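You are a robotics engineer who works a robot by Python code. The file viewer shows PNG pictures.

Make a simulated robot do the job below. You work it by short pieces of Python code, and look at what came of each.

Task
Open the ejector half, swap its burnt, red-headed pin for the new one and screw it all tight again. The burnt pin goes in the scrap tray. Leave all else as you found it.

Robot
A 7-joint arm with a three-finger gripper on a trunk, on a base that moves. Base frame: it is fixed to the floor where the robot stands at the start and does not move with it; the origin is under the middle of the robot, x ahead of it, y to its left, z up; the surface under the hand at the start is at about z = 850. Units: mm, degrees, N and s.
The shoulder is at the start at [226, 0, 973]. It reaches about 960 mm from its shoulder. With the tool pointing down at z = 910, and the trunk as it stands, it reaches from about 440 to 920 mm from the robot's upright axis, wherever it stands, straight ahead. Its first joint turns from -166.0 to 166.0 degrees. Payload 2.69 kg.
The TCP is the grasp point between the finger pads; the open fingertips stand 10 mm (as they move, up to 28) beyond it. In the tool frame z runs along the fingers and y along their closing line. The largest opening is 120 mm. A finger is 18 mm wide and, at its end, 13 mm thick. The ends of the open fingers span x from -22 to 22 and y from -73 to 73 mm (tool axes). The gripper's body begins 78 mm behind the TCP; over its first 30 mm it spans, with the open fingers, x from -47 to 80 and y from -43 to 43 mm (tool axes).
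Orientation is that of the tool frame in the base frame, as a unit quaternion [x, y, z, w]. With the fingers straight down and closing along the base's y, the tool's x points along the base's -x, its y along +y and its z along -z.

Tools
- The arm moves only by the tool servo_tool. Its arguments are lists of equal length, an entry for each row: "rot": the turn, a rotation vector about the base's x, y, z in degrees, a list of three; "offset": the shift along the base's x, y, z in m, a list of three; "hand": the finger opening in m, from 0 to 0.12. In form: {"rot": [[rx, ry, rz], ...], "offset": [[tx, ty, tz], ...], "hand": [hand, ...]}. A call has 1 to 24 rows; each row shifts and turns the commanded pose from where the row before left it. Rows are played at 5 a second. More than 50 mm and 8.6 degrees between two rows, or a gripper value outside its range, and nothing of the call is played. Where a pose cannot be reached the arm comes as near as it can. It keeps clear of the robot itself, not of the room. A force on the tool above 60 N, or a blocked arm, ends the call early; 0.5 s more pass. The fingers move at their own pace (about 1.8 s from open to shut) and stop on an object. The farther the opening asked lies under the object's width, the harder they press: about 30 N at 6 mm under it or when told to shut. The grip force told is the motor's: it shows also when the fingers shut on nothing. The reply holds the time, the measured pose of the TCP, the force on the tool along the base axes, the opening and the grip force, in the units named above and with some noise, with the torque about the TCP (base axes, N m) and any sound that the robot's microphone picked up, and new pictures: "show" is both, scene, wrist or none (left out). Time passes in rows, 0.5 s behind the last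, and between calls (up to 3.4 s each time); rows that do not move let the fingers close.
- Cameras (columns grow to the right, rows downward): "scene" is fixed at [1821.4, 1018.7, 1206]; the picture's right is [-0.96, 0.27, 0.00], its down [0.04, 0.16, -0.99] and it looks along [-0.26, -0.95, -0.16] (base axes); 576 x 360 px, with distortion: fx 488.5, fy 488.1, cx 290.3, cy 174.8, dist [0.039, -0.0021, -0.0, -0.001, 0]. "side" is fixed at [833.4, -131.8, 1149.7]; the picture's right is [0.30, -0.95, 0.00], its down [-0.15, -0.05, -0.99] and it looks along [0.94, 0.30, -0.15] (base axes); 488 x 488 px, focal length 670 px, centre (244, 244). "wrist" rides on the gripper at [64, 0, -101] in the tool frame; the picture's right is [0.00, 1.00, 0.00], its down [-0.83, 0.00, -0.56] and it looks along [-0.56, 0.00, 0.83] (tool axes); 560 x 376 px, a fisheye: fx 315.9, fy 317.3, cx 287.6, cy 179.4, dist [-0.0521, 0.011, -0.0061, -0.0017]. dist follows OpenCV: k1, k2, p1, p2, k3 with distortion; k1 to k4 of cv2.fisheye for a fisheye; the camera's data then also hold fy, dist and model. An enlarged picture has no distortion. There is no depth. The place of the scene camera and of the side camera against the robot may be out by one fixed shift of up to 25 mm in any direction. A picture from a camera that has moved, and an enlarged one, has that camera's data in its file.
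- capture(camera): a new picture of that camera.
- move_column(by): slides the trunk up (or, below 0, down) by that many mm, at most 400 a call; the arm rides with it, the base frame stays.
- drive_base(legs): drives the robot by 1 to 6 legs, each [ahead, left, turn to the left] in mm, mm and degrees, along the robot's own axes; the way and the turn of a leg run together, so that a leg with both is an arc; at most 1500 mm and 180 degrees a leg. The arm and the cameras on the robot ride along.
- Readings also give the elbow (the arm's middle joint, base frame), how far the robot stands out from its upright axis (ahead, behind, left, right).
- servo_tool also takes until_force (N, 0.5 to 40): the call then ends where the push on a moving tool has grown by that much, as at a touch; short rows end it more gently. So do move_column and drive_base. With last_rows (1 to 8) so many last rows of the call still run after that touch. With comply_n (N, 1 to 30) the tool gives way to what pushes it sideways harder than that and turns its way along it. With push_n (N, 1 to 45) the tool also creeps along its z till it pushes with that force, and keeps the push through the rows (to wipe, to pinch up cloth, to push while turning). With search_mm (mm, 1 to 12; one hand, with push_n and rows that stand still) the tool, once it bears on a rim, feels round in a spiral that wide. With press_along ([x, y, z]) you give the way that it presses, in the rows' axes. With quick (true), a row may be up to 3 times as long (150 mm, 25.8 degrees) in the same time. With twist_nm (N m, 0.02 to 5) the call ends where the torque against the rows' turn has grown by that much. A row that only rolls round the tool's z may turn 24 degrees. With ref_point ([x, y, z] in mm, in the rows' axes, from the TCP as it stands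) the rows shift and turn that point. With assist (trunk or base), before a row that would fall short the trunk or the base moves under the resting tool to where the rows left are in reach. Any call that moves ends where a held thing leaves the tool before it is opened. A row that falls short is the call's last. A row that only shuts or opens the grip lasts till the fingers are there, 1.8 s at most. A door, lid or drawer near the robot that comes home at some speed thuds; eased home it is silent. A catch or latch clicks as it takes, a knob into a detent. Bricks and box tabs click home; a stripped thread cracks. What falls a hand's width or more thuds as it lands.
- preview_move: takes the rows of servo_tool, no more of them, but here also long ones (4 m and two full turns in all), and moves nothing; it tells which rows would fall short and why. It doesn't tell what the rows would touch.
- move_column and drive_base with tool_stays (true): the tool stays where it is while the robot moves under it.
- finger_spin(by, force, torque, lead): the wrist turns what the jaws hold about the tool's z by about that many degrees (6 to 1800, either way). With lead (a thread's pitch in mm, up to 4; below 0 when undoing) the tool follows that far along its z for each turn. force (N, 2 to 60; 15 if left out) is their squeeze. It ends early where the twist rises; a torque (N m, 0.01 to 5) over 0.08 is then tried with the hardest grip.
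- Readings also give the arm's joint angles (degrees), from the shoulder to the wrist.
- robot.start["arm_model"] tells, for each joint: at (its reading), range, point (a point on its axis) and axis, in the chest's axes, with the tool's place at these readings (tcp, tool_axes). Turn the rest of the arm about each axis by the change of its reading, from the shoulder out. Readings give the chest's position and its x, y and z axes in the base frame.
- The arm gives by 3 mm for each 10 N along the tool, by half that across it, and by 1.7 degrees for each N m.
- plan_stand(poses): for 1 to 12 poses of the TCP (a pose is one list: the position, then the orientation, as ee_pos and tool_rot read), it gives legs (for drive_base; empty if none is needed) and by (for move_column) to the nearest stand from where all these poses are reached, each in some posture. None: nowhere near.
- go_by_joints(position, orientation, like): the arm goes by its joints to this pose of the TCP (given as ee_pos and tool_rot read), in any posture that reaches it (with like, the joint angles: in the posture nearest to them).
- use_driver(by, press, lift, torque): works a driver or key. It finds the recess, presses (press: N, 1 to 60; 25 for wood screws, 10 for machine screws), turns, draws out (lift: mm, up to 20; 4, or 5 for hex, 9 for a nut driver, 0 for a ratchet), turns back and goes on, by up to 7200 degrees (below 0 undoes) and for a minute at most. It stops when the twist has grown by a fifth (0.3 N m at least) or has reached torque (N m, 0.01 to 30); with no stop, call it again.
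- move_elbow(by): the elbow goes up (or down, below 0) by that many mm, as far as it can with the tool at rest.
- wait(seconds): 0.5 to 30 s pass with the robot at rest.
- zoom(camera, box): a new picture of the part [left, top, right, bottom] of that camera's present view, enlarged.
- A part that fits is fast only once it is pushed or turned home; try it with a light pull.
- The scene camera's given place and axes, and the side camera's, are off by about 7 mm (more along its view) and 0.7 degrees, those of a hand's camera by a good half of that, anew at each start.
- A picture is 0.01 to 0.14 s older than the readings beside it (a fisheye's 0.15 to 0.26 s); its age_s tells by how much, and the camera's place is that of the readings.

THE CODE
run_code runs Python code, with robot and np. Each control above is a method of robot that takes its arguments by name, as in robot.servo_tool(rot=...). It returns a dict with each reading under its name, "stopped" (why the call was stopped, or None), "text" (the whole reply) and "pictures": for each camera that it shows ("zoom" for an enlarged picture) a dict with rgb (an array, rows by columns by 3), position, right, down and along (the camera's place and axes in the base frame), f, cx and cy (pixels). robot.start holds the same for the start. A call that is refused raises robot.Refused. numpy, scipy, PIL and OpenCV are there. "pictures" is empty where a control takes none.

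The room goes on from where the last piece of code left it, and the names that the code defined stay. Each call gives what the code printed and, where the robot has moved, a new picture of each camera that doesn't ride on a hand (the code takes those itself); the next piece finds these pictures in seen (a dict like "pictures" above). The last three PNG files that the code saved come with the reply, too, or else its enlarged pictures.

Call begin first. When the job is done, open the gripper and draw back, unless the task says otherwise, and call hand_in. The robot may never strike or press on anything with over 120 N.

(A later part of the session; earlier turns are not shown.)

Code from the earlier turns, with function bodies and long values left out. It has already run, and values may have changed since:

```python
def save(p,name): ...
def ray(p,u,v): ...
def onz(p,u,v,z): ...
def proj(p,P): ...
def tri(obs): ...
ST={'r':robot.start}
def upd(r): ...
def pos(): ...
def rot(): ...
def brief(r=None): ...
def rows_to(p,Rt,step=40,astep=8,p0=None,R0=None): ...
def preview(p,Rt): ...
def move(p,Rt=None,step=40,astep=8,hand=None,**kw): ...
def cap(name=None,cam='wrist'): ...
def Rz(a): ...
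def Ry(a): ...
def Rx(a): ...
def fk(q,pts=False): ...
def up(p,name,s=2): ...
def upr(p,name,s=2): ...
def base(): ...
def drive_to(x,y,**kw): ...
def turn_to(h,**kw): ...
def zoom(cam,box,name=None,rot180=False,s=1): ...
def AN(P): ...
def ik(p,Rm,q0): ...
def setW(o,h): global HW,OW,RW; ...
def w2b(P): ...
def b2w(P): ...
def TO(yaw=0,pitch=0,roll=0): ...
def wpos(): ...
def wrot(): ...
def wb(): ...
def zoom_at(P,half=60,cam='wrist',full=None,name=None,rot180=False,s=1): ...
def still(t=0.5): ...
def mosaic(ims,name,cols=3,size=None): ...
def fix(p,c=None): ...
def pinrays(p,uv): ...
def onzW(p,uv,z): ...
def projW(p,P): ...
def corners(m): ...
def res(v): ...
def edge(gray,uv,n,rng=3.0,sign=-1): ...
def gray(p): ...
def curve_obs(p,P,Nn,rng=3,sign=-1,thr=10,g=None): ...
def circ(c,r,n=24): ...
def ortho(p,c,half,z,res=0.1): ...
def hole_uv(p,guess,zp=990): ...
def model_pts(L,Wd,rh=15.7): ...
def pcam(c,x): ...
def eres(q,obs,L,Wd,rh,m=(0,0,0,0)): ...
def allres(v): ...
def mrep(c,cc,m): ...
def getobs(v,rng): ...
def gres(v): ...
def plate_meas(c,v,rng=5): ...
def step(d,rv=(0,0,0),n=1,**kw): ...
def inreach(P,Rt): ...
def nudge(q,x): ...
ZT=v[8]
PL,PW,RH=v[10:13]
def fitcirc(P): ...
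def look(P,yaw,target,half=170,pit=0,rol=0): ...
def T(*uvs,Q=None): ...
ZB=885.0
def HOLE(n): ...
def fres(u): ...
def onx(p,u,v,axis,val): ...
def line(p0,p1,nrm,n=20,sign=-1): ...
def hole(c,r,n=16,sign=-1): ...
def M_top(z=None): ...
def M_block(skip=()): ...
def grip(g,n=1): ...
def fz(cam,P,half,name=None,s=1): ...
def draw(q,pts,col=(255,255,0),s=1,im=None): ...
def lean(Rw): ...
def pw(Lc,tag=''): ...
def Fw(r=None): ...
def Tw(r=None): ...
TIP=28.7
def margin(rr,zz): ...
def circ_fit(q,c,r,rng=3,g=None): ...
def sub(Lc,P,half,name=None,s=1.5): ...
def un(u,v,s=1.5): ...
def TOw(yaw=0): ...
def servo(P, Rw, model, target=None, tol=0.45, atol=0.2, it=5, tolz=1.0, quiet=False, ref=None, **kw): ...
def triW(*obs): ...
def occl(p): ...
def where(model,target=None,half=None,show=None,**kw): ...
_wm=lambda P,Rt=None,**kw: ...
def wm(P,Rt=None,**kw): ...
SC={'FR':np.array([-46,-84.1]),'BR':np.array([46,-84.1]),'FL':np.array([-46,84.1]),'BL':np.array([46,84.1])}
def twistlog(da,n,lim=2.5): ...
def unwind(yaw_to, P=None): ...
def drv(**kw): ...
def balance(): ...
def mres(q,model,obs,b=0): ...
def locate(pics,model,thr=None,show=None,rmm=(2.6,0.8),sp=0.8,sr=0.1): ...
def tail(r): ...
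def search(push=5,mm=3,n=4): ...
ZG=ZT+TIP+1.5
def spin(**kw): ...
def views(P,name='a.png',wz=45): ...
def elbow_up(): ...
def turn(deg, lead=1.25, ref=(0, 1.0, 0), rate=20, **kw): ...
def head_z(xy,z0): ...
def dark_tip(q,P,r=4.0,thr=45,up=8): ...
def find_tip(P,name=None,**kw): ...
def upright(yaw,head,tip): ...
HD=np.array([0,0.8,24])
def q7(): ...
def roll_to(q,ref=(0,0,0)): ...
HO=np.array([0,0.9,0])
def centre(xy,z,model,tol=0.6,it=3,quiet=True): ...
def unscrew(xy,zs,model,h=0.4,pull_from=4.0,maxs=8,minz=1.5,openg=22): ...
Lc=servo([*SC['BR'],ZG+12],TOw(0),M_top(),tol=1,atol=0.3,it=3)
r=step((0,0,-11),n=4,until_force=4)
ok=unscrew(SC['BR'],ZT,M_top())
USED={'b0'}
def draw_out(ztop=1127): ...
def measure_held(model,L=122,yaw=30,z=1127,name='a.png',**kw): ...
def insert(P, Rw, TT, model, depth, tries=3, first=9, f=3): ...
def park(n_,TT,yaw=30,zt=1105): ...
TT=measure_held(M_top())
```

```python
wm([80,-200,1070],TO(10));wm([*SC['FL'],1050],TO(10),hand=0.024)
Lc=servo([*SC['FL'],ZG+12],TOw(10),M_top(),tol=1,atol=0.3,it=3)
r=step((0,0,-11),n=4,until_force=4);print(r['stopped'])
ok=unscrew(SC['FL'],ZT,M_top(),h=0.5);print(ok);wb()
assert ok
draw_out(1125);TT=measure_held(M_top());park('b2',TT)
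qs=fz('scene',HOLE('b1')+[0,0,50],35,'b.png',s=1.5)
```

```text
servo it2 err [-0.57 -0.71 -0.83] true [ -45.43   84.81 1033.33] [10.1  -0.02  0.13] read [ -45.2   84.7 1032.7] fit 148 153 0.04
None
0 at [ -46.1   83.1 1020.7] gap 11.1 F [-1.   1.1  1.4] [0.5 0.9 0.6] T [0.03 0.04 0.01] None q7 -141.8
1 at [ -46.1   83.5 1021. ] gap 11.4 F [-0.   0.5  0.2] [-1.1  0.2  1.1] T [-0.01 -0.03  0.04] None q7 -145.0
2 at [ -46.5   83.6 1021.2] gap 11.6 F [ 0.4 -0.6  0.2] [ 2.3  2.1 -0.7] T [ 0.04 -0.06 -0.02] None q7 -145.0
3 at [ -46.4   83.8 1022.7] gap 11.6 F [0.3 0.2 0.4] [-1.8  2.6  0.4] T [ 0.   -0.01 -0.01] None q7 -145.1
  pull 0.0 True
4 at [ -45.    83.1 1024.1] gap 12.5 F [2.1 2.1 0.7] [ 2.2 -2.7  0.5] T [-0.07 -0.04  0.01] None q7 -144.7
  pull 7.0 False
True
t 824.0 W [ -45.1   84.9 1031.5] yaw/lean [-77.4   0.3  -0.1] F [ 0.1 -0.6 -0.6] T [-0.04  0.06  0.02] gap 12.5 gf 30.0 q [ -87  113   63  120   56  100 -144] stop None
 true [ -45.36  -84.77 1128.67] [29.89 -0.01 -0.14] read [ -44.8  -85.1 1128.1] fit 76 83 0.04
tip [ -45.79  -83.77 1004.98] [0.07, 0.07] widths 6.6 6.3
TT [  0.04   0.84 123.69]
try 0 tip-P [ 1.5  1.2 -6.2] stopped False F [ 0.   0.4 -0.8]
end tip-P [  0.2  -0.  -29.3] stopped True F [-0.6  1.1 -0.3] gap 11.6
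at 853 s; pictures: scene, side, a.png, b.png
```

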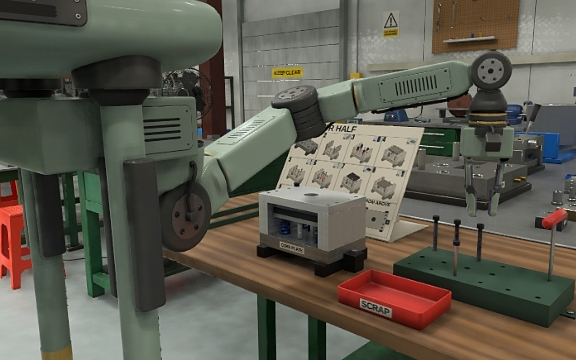

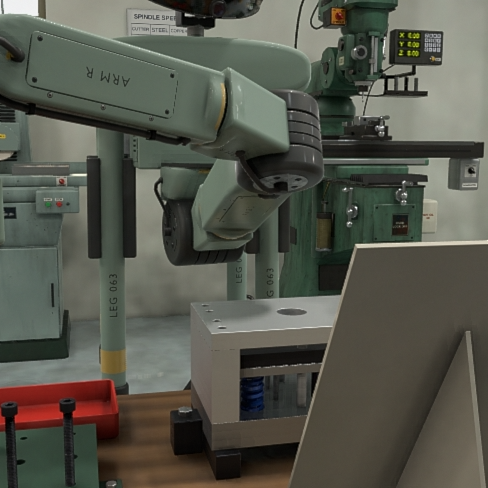

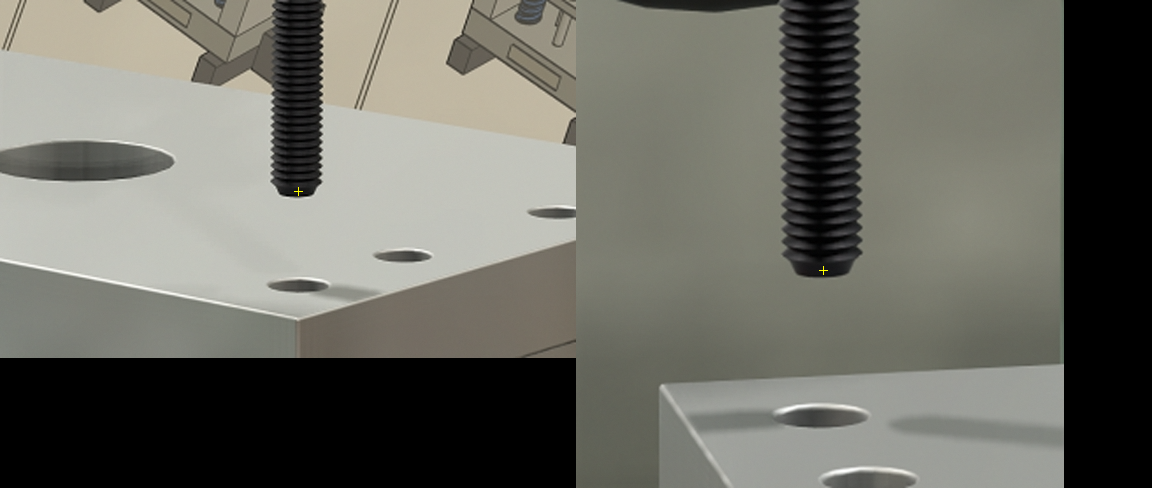

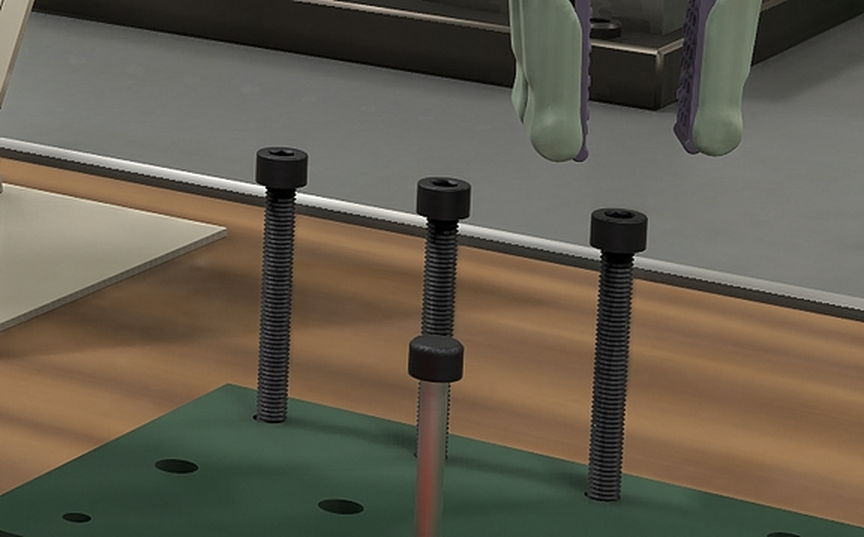

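```python
wm([80,-200,1070],TO(10));wm([*SC['BL'],1050],TO(10),hand=0.024)
Lc=servo([*SC['BL'],ZG+12],TOw(10),M_top(),tol=1,atol=0.3,it=3)
r=step((0,0,-11),n=4,until_force=4);print(r['stopped'])
ok=unscrew(SC['BL'],ZT,M_top(),h=0.5);print(ok);wb()
assert ok
draw_out(1125);TT=measure_held(M_top());park('b3',TT,zt=1100)
qs=fz('scene',HOLE('b1')+[0,0,50],45,'b.png',s=1.5)
```

```text
servo it3 err [-0.44 -0.86 -0.41] true [  46.44   84.96 1032.91] [10.03 -0.02 -0.21] read [  47.2   85.8 1032.2] fit 140 142 0.07
None
0 at [  45.7   82.5 1020. ] gap 11.0 F [-0.8  2.6 -0.2] [-2.4  2.6 -3.9] T [ 0.05 -0.04 -0.02] None q7 -142.5
1 at [  46.1   82.8 1020.1] gap 11.5 F [-0.1  1.7 -0.3] [-2.   1.5 -0.6] T [-0.05 -0.05 -0.01] None q7 -144.4
2 at [  45.9   83.3 1021.9] gap 11.5 F [-0.1 -0.   1.3] [-2.3  2.2  1.6] T [ 0.02  0.02 -0.05] None q7 -144.7
3 at [  46.    83.6 1021.5] gap 11.6 F [-0.1 -0.2 -0.5] [-0.7 -1.3 -0.4] T [ 0.    0.02 -0.02] None q7 -144.6
  pull 0.0 True
4 at [  45.6   83.5 1023.5] gap 11.5 F [-0.3  0.3  0. ] [ 0.2  0.3 -0.2] T [-0.03  0.02  0.  ] None q7 -146.2
  pull 6.8 False
True
t 917.5 W [  45.8   84.3 1030.9] yaw/lean [-71.4  -0.2  -0.1] F [ 0.5 -0.2  0.5] T [-0.01  0.01 -0.04] gap 11.2 gf 29.8 q [ -74  115   72  104   62  100 -146] stop None
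 true [ -44.66  -85.96 1124.86] [29.79 -0.03 -0.3 ] read [ -44.9  -86.  1124.7] fit 76 83 0.05
tip [ -44.32  -84.82 1002.37] [0.02, 0.02] widths 6.4 6.2
TT [ -0.49   0.3  122.49]
try 0 tip-P [ 0.8 -0.6 -6.5] stopped False F [ 0.1  0.2 -0.7]
end tip-P [ -0.3  -0.8 -28.9] stopped True F [-0.   0.4  0.6] gap 11.2
at 944 s; pictures: scene, side, a.png, b.png
```

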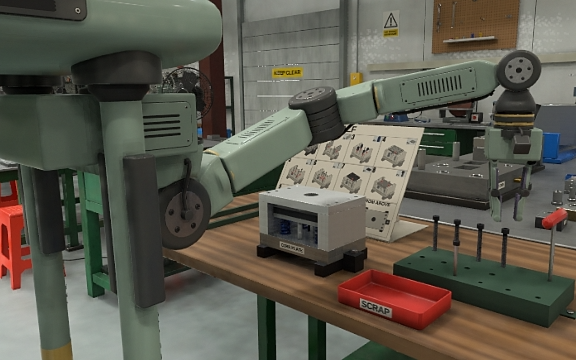

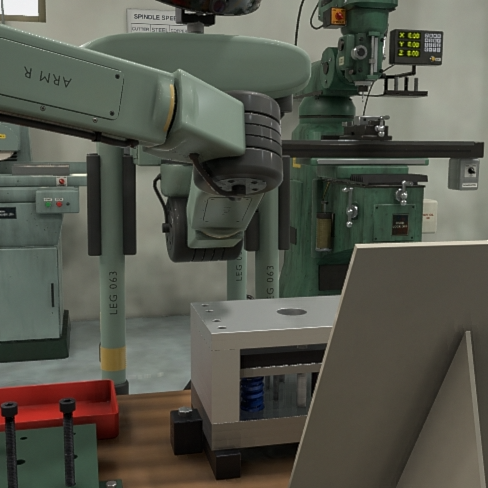

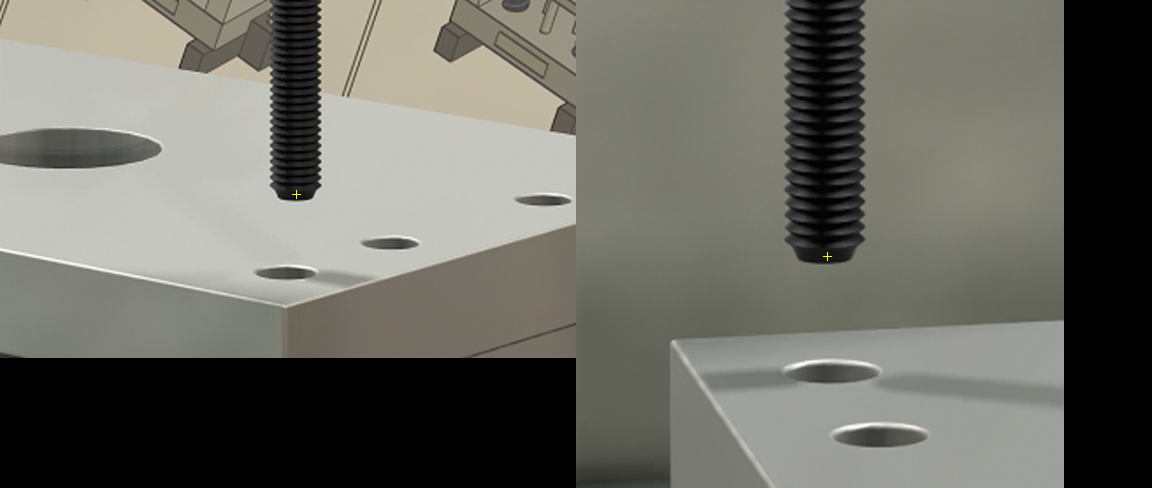

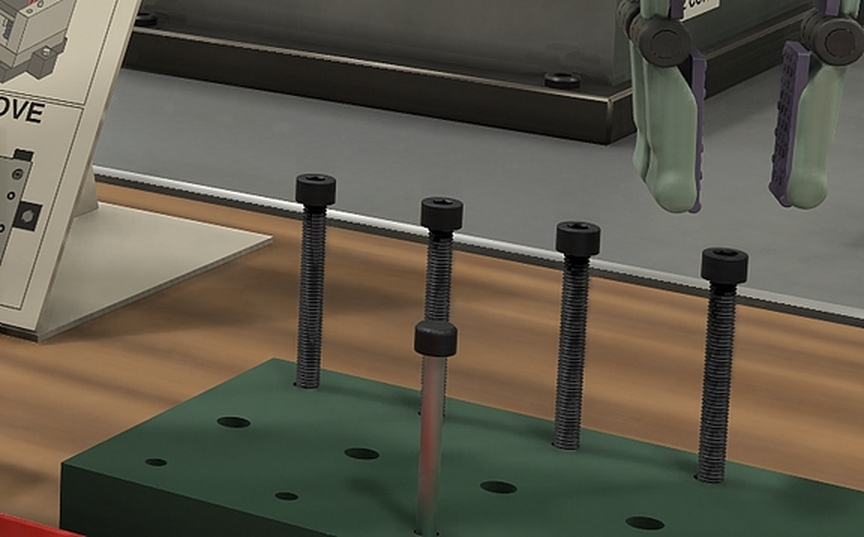

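```python
wm([60,-250,1070],TO(60));wm([-37.8,0,1045],TO(90),hand=0.06);wb()
def M_top2(z=None):
    z=ZT if z is None else z
    return M_top(z)+[hole([sx*46,sy*84.1,z],4.4) for sx in(-1,1) for sy in(-1,1)]
for P in ([-68,388,1045],[-68,388,890],[72,388,890],[110,388,890],[-20,388,890]): print(P,inreach(P,TO(90)))
Lc=servo([-37.8,0,1030],TOw(90),M_top2(),tol=0.7,atol=0.2,it=4,show='a.png')
```

```text
t 947.8 W [ -36.1   -1.6 1046.6] yaw/lean [90.3  0.1 -0.1] F [ 0.9 -0.9  0.1] T [-0.03 -0.01 -0.01] gap 60.2 gf 0.0 q [-71 110  60 120  57 104  31] stop None
[-68, 388, 1045] True
[-68, 388, 890] True
[72, 388, 890] True
[110, 388, 890] True
[-20, 388, 890] True
servo it4 err [-0.66  0.19  0.65] true [ -37.14   -0.19 1029.35] [90.28  0.06 -0.18] read [ -37.4    0.8 1027.4] fit 117 121 0.05
at 953 s; pictures: scene, side, a.png
```

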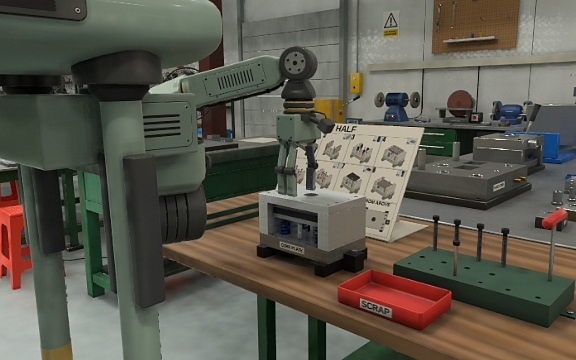

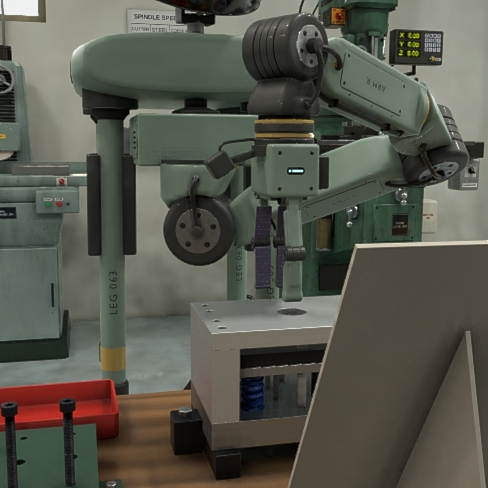

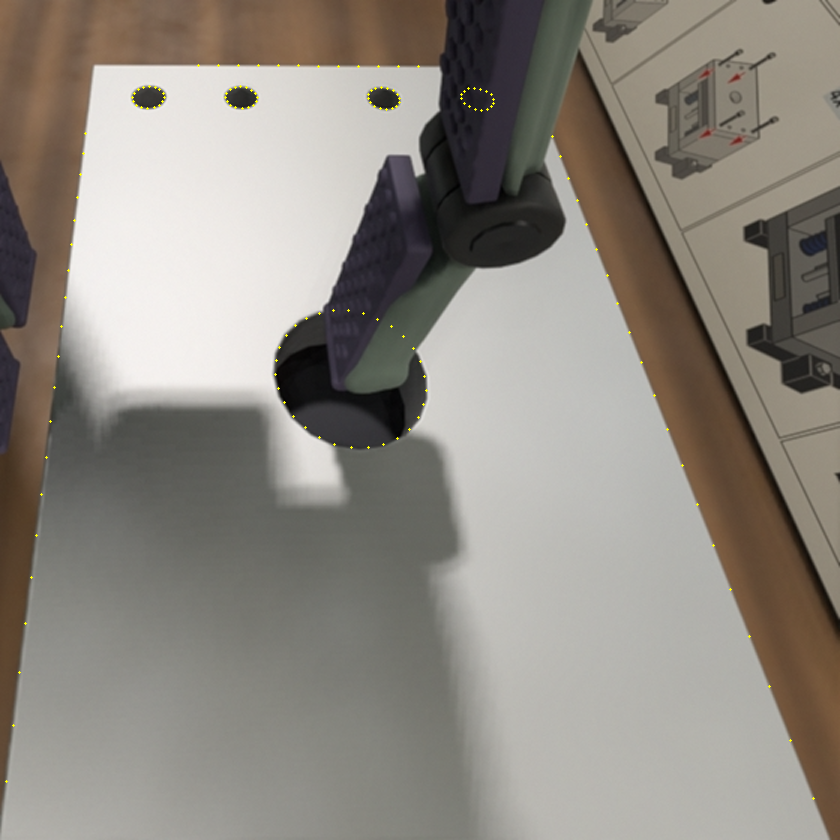

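```python
r=step((-0.5,0,-30),n=10,until_force=4);print(r['stopped'])
Lc=servo([-37.8,0,999],TOw(90),M_top2(),tol=0.5,atol=0.2,it=5,tolz=0.7)
grip(0);still();wb()
Lg=where(M_top2());pw(Lg,'gripped')
for i in range(3):
    r=step((0,0,2.5),n=3,until_force=25);still();wb()
Lc=where(M_top2(),rmm=(5,1),sp=5,sr=1);pw(Lc,'rel to plate')
qs=fz('scene',[0,0,975],32,'a.png',s=2);qd=fz('side',[0,-40,975],70,'b.png',s=1.5)
```

```text
None
servo it5 err [ 0.    0.73 -0.59] true [-37.8   -0.73 999.59] [89.79  0.08 -0.2 ] read [ -38.3   -0.4 1000.2] fit 127 134 0.07
t 962.1 W [-39.3  -0.  998.5] yaw/lean [89.9 -0.1  0.2] F [-2.7  0.2  3.8] T [0.14 0.65 0.02] gap 46.8 gf 29.3 q [-72 106  64 125  62 101  30] stop None
gripped true [-39.65  -0.59 999.77] [89.89 -0.07  0.19] read [-39.3  -0.  998.5] fit 108 113 0.05
t 963.6 W [-39.2   0.3 998.6] yaw/lean [89.9 -0.   0.3] F [-5.   0.2 -4.2] T [-0.06 -0.08  0.08] gap 46.8 gf 29.2 q [-72 106  64 125  62 101  30] stop None
t 965.0 W [ -38.9   -0.  1000.2] yaw/lean [89.9  0.3  0.3] F [-2.1 -2.5 -8.5] T [-0.05  0.21  0.03] gap 46.8 gf 29.4 q [-72 106  64 125  61 101  30] stop None
t 966.6 W [ -38.4    0.6 1002.1] yaw/lean [89.9  1.   0.3] F [ -3.5  -1.5 -11.3] T [-0.1   0.49  0.06] gap 46.8 gf 29.8 q [-72 106  64 124  61 102  30] stop None
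rel to plate true [-39.73  -0.55 999.84] [89.98 -0.26  0.25] read [ -38.4    0.6 1002.1] fit 108 116 0.05
at 967 s; pictures: scene, side, a.png, b.png
```

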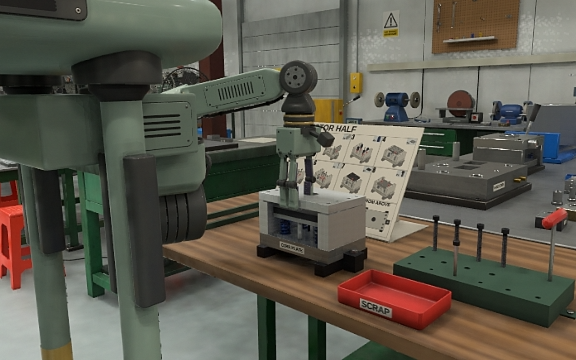

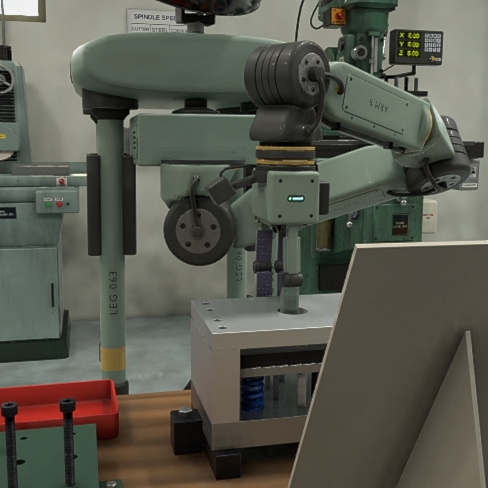

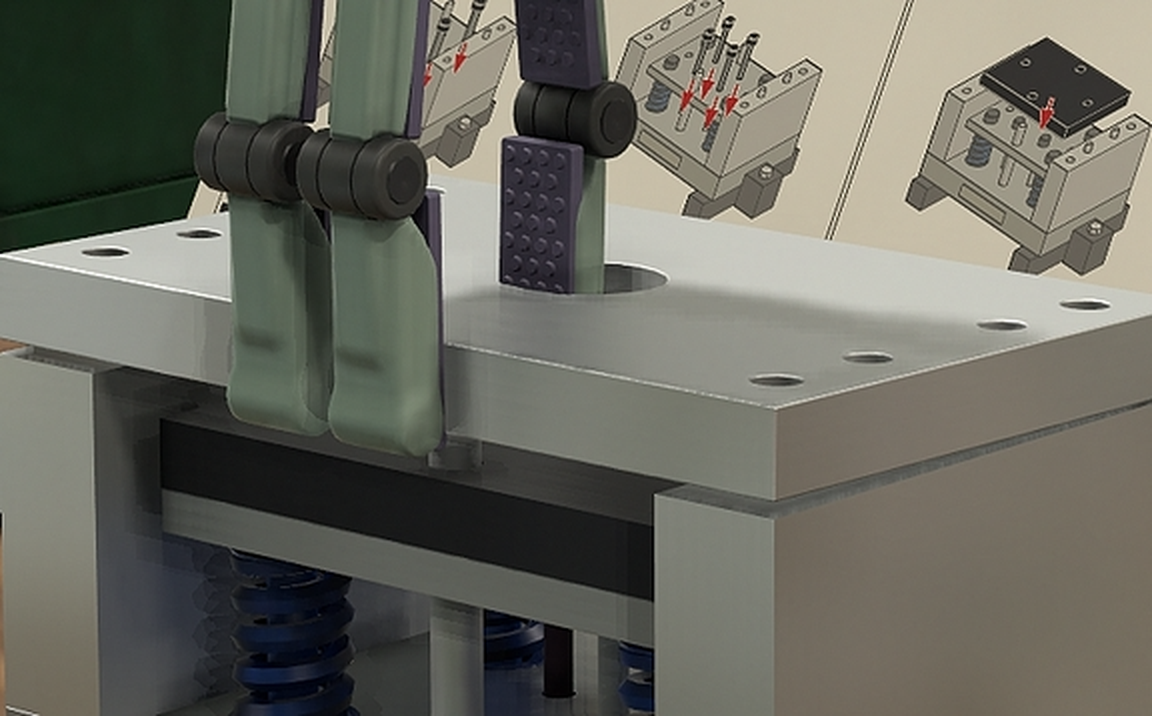

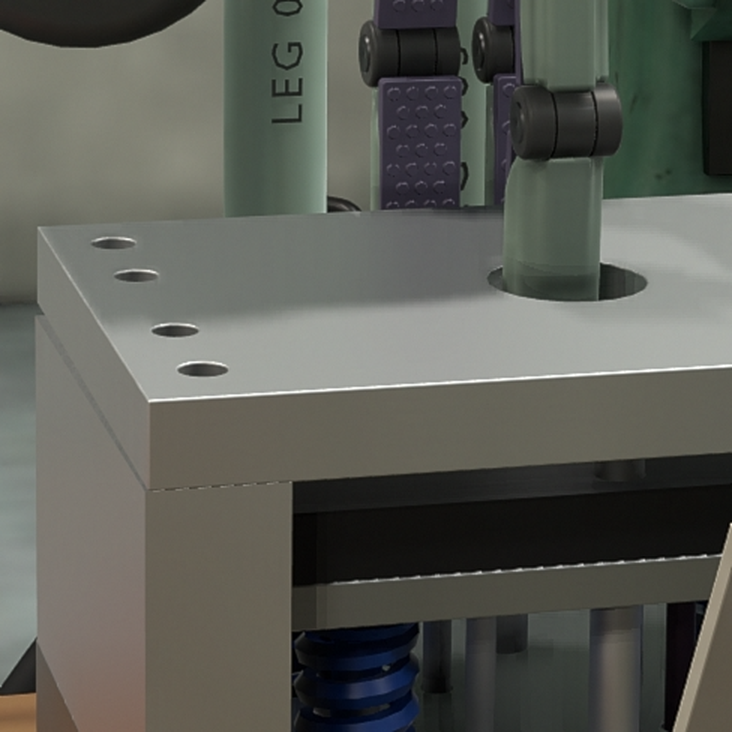

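```python
r=step((-0.9,-0.2,1.5),(0.2,-1.2,0),n=3,until_force=15);still();wb()
r=step((0,0,8),n=6,until_force=8);print(r['stopped']);still();wb()
r=step((0,0,25),n=8,until_force=8);print(r['stopped']);still(1);wb()
Lp=where(M_top2(),rmm=(5,1),sp=50,sr=3) if False else None
qs=fz('scene',[0,0,985],36,'a.png',s=2);qd=fz('side',[0,-40,985],70,'b.png',s=1.5)
```

```text
t 968.0 W [ -38.7    0.2 1002.9] yaw/lean [90.  -0.  -0.2] F [ -3.1  -1.3 -11.8] T [-0.06  0.54  0.06] gap 46.8 gf 29.7 q [-72 106  63 125  61 101  30] stop None
None
t 970.0 W [ -37.8    0.3 1011.4] yaw/lean [90.  -0.6 -0.3] F [  0.2   0.3 -11.2] T [-0.    0.46 -0.01] gap 46.8 gf 29.6 q [-72 107  62 124  61 102  30] stop None
None
t 973.0 W [ -36.9    1.2 1038.7] yaw/lean [89.9 -1.3 -0.2] F [ 0.8 -0.7 -9.6] T [-0.01  0.41  0.  ] gap 46.8 gf 29.7 q [-72 108  59 122  58 104  31] stop None
at 973 s; pictures: scene, side, a.png, b.png
```

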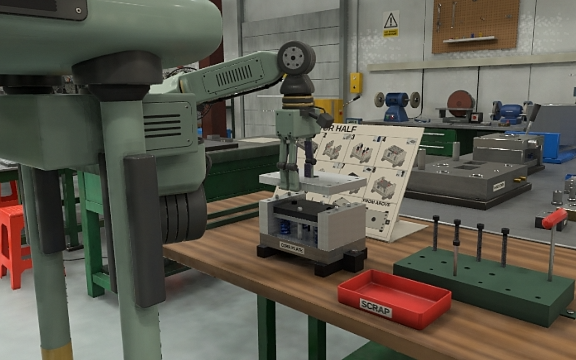

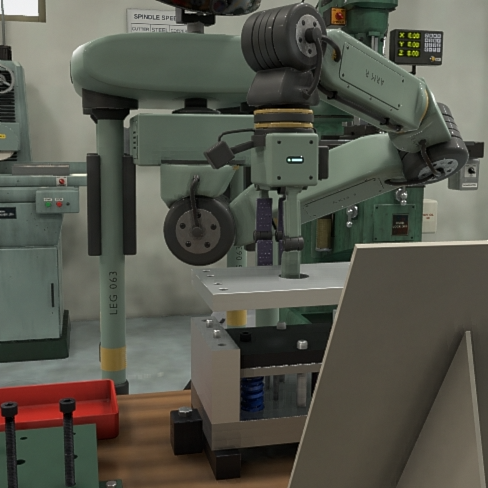

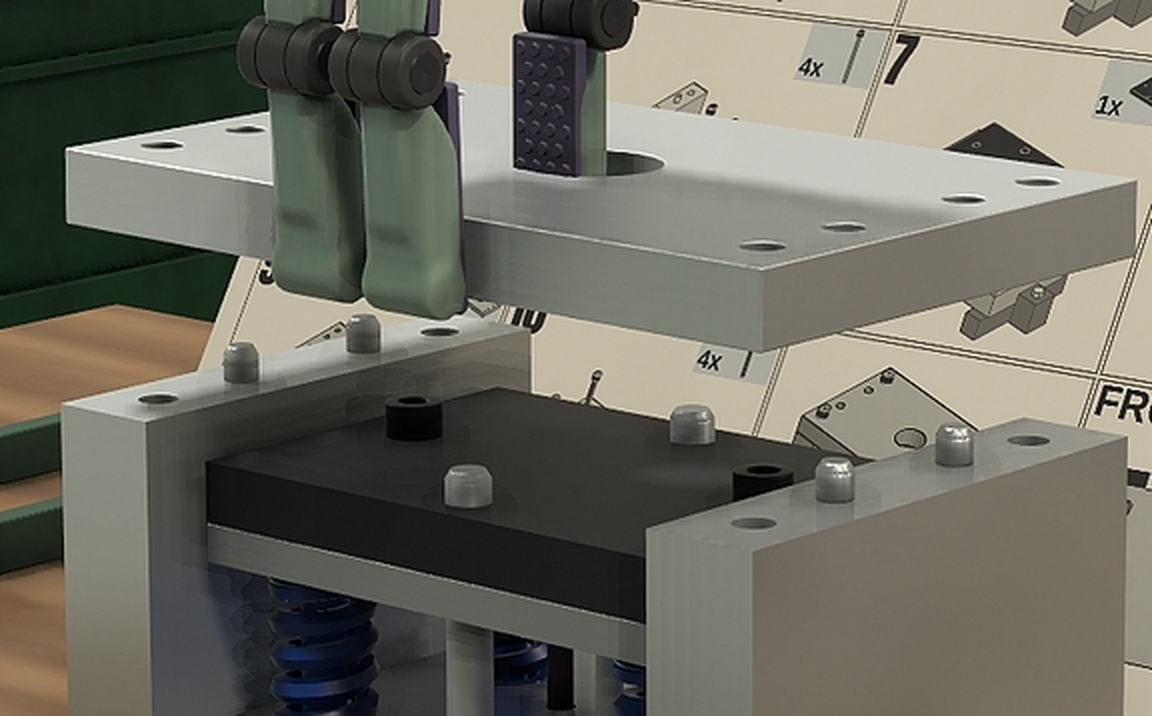

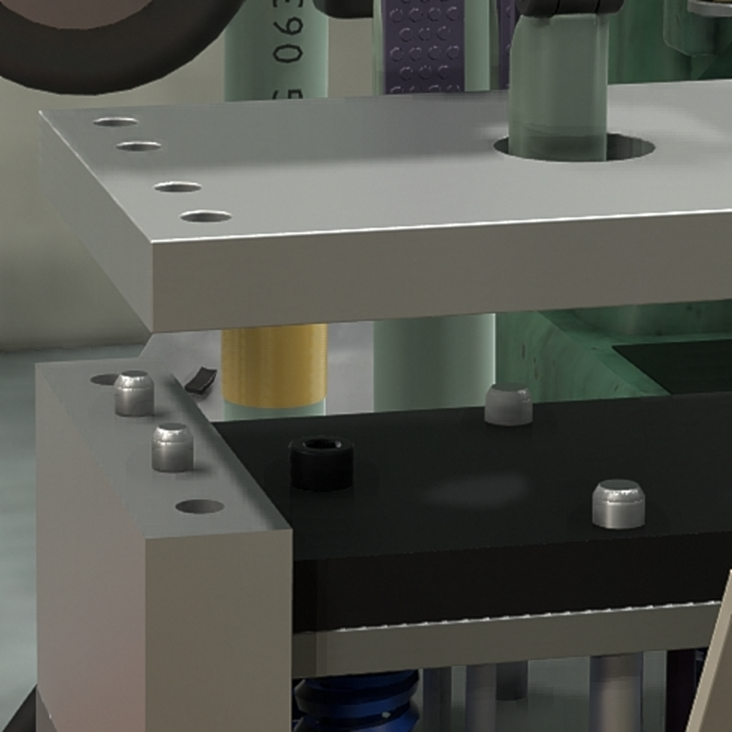

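```python
wm([-40,0,1045],TO(90),step=10,astep=1);wb()
wm([-60,200,1045],TO(90),step=15);wm([-70,388,1020],TO(90),step=15);wb()
wm([-70,388,910],TO(90),step=12);wb();print(b2w(ST['r']['elbow']))
f=cap();up(f,'a.png')
qs=fz('scene',[-30,388,880],40,'b.png',s=1.5)
```

```text
t 974.2 W [ -41.3    0.  1044.8] yaw/lean [89.9 -0.3 -0. ] F [  0.1   0.  -10. ] T [0.03 0.41 0.  ] gap 46.8 gf 29.8 q [-72 109  59 121  57 105  31] stop None
t 982.3 W [ -72.6  388.3 1019.5] yaw/lean [89.7  0.1 -0.4] F [  0.2   0.3 -11.6] T [0.01 0.42 0.01] gap 46.8 gf 29.5 q [-102  108   75   90   71  104   97] stop None
t 985.1 W [-69.5 385.7 909.5] yaw/lean [90.3 -0.2  0.3] F [  1.2  -0.6 -10.8] T [-0.03  0.42  0.  ] gap 46.8 gf 29.3 q [-103  101   83   98   78   95   94] stop None
[-424.721  320.894 1106.   ]
at 985 s; pictures: scene, side, a.png, b.png
```

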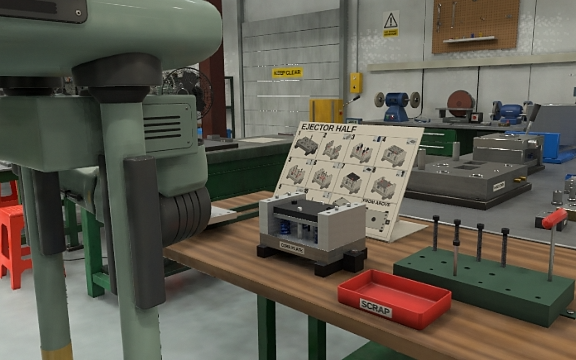

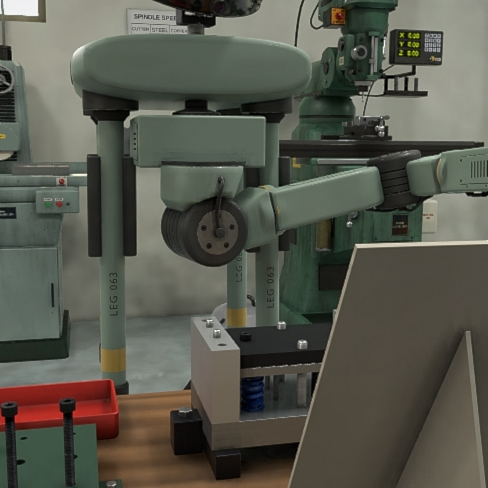

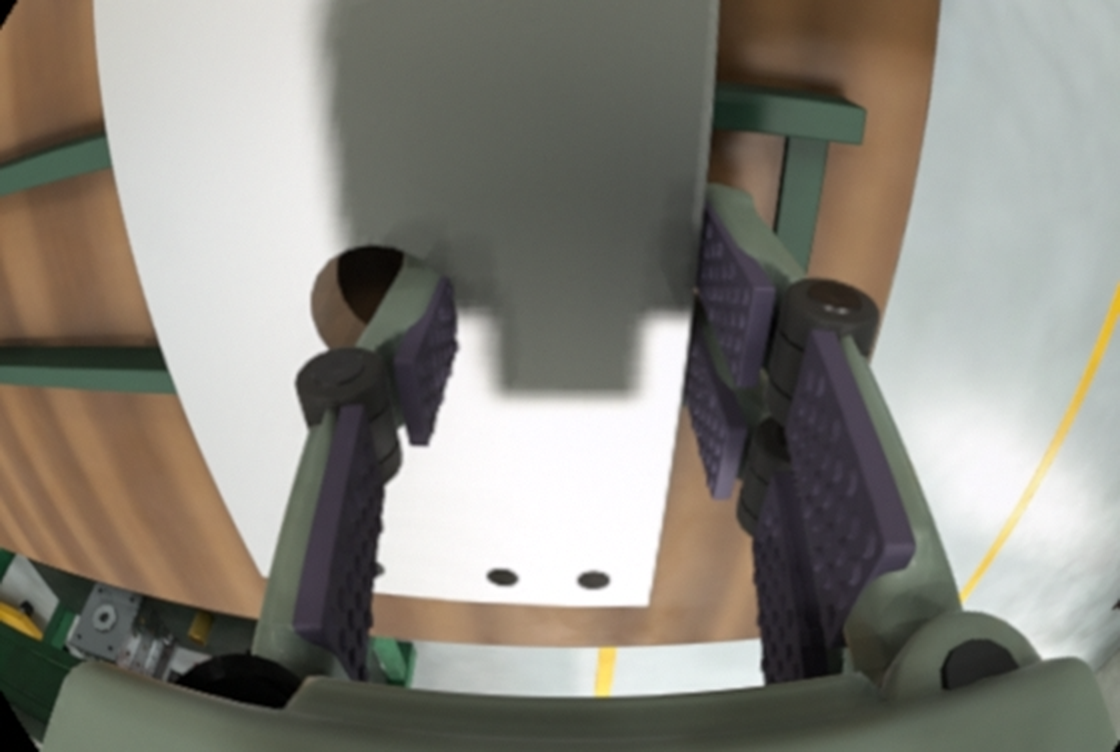

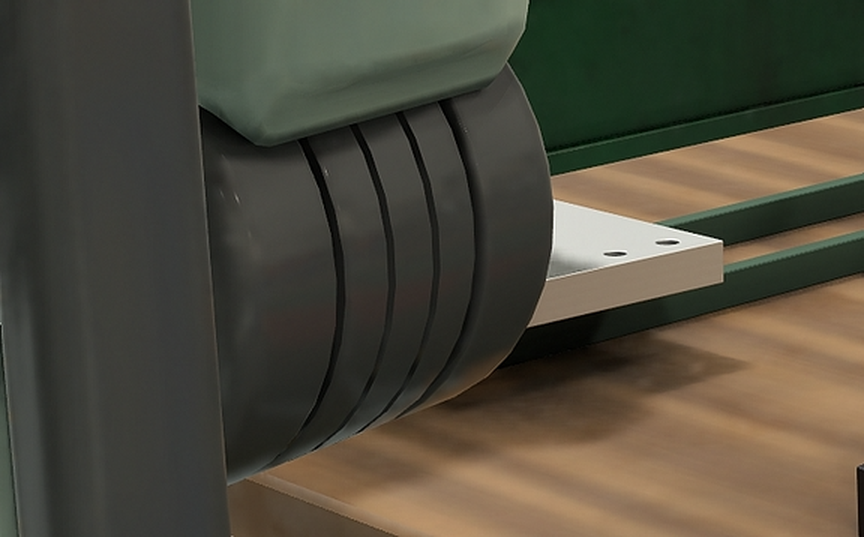

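```python
r=step((0,1.5,-12),(0.2,0.1,-0.2),n=4,until_force=5);print(r['stopped']);still()
r=step((0,0,-12),n=12,until_force=6);print(r['stopped']);still();wb()
for i in range(4):
    if Fw()[2]>-2.5: break
    step((0,0,-1.2),n=1);still();wb()
TOPPARK=wpos().copy()
grip(60);still();wb()
r=step((0,0,45),n=9,until_force=4);print(r['stopped']);still();wb()
wm([-40,330,990],TO(90));f=cap();up(f,'a.png')
```

```text
None
stopped in row 10: the force on the tool changed by as much as was asked; the commanded pose now lies on the row's line, as far along as the tool got
t 989.8 W [-69.7 387.2 892.4] yaw/lean [89.9 -0.6  0.2] F [ 1.4  0.3 -8.3] T [-0.09  0.12  0.11] gap 46.8 gf 30.1 q [-104  100   84   98   80   93   95] stop None
t 990.7 W [-69.3 388.3 892.8] yaw/lean [89.9 -0.8  0.2] F [ 0.8  1.3 -7.7] T [-0.09  0.12  0.07] gap 46.8 gf 29.8 q [-104  100   84   98   80   93   94] stop None
t 991.8 W [-69.7 388.2 892.5] yaw/lean [90.1 -1.1  0.1] F [ 0.4  0.3 -5.1] T [-0.02 -0.17  0.04] gap 46.8 gf 29.7 q [-104   99   84   98   80   93   94] stop None
t 992.6 W [-69.1 387.5 892.2] yaw/lean [89.7 -1.2  0.3] F [ 1.5 -1.5 -2.9] T [-0.05 -0.3  -0.04] gap 46.8 gf 29.9 q [-104   99   84   98   80   93   95] stop None
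t 993.6 W [-69.2 387.8 892.2] yaw/lean [89.8 -1.   0.5] F [ 0.7 -2.4  1.2] T [ 0.06 -0.53 -0.12] gap 46.8 gf 29.3 q [-104   99   84   98   80   93   95] stop None
t 996.3 W [-69.6 388.4 891.7] yaw/lean [89.8 -0.2  0. ] F [-0.1 -0.8 -0.8] T [-0.01 -0.    0.01] gap 59.4 gf 0.1 q [-104  100   85   98   80   94   95] stop None
None
t 999.0 W [-69.3 389.3 932.1] yaw/lean [89.8 -0.2  0. ] F [-0.6 -0.7 -0.1] T [ 0.01  0.01 -0.03] gap 59.4 gf 0.1 q [-103  103   82   96   77   97   96] stop None
at 1001 s; pictures: scene, side, a.png
```

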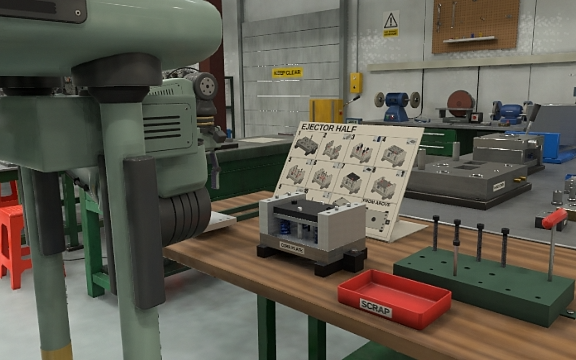

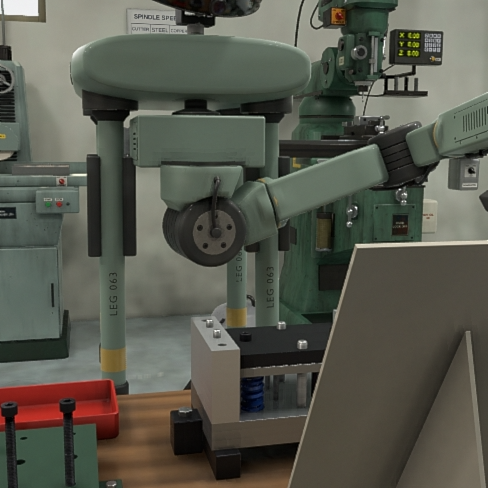

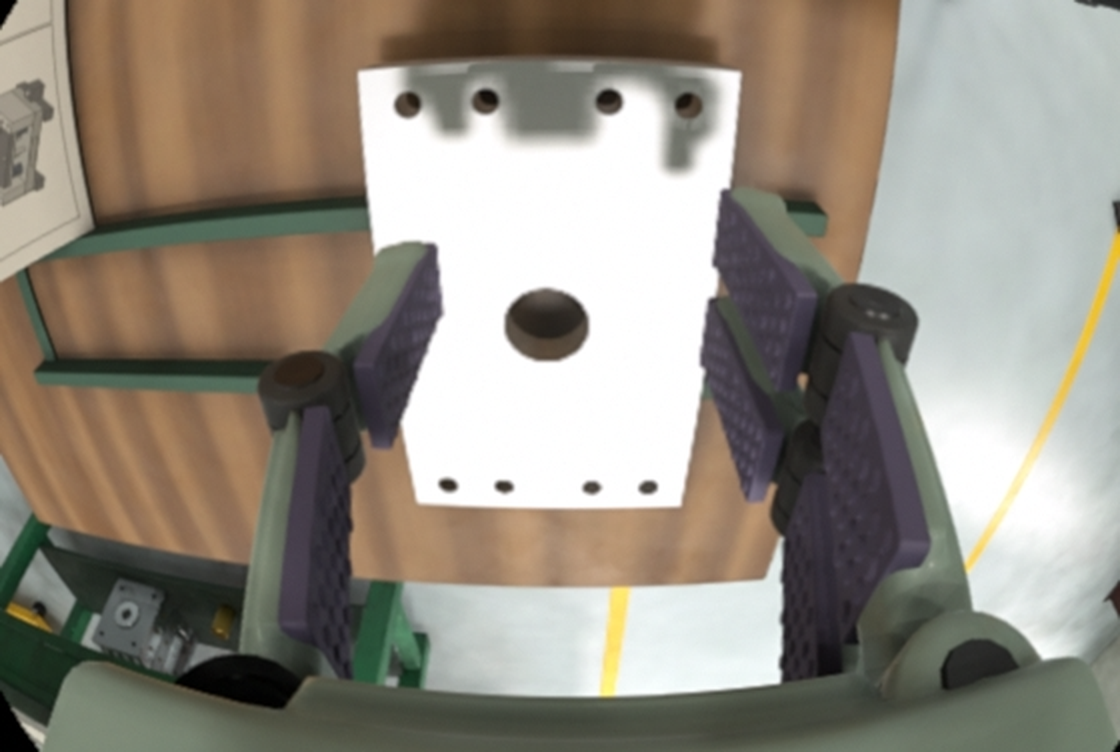

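```python
ZSP=973.5
def M_sp():
    z=ZSP;a,b=PW/2,PL/2;m=[]
    for sy in(-1,1):
        m+=[line([-52,sy*b,z],[52,sy*b,z],[0,sy,0],14),line([-52,sy*70.5,z],[52,sy*70.5,z],[0,-sy,0],14)]
        for sx in(-1,1): m+=[line([sx*a,sy*74,z],[sx*a,sy*94,z],[sx,0,0],7),hole([sx*46,sy*84.1,z],4.4)]
    return m
wm([-40,250,1060],TO(70),hand=0.12);OPEN=[]
for P,yaw in [([-40,0,1075],0),([0,-40,1075],90),([40,0,1075],180)]:
    wm(P,TO(yaw));Lc=where(M_sp(),show='b.png');pw(Lc);q=sub(Lc,[0,0,965],150);OPEN.append(q)
mosaic([ortho(q,[0,0],105,963,0.3) for q in OPEN],'a.png',3)
```

```text
true [ -40.87   -3.6  1074.77] [-0.08  0.16  0.09] read [ -39.8   -3.7 1074.6] fit 145 148 0.1
 true [  -0.32  -39.12 1076.78] [89.88  0.15 -0.02] read [  -0.2  -39.1 1076.5] fit 146 148 0.11
 true [  39.73    0.44 1074.35] [-179.91    0.18   -0.3 ] read [  40.8    0.7 1075. ] fit 143 148 0.1
at 1012 s; pictures: scene, side, b.png
```

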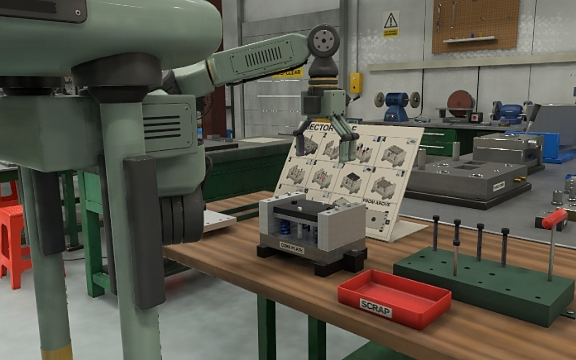

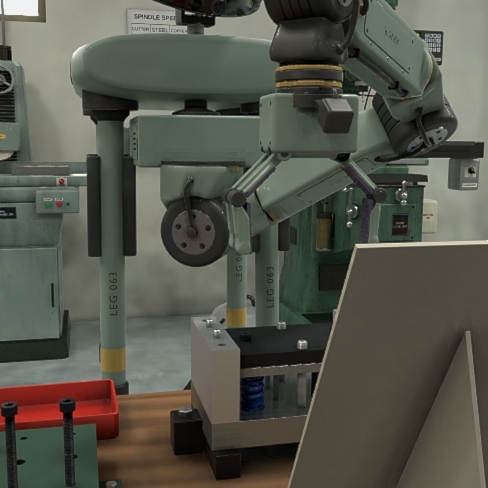

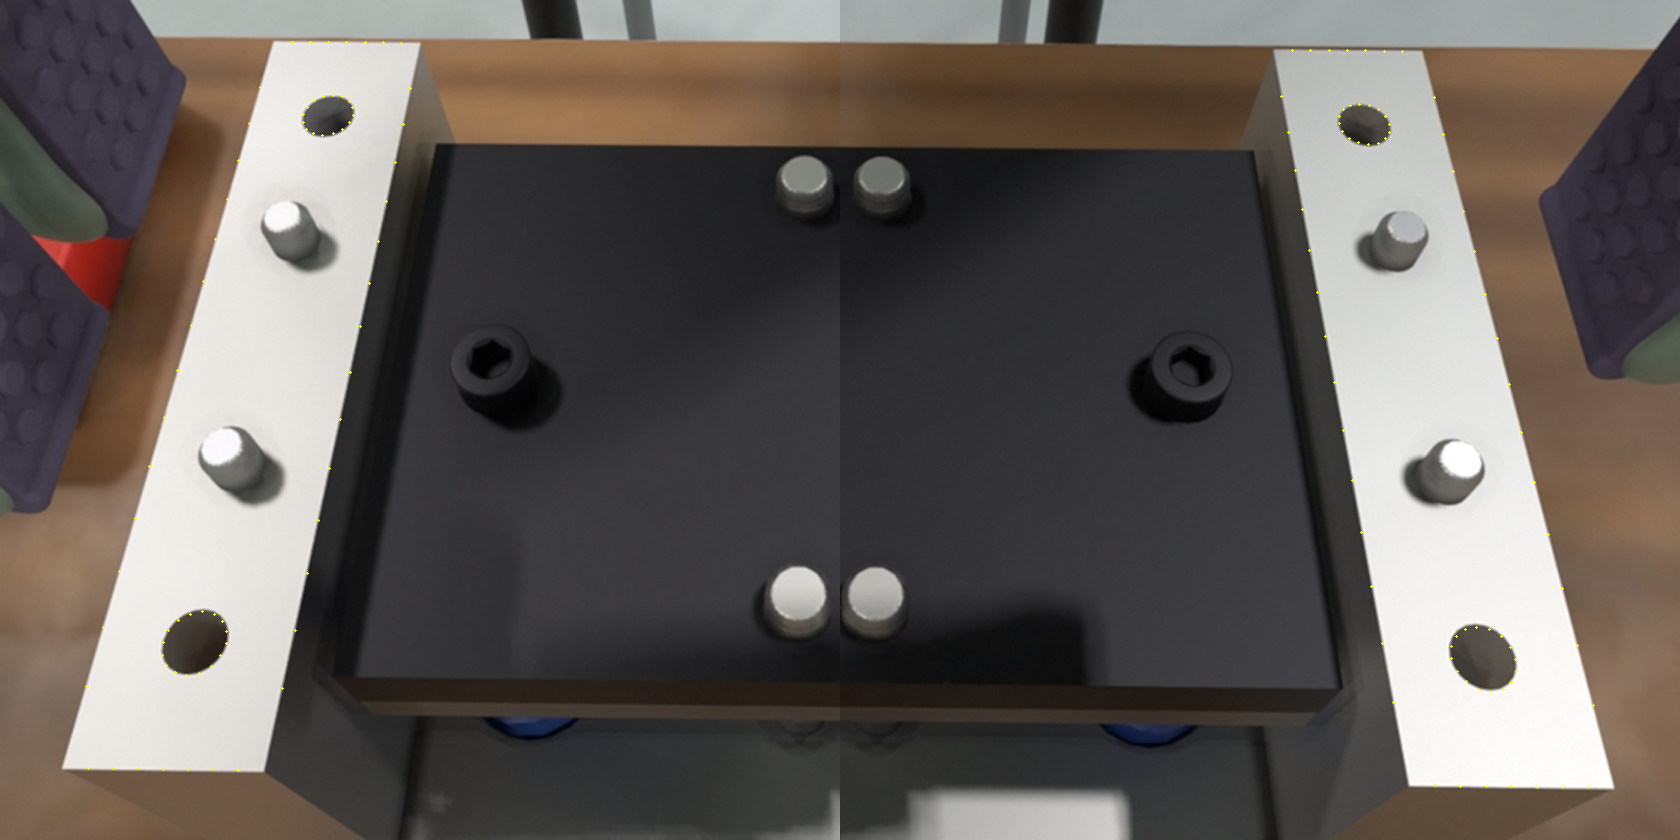

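```python
def bright(im,g=0.55): return (255*(np.asarray(im)/255.)**g).astype('uint8')
mosaic([bright(ortho(q,[0,0],80,963,0.2)) for q in OPEN[:2]]+[bright(ortho(q,[0,0],80,971,0.2)) for q in OPEN[1:]],'o1.png',2)
qs=fz('scene',[0,0,965],26,'o2.png',s=2);qd=fz('side',[0,-30,965],50,'o3.png',s=2)
```

```text
at 1012 s; pictures: o1.png, o2.png, o3.png
```

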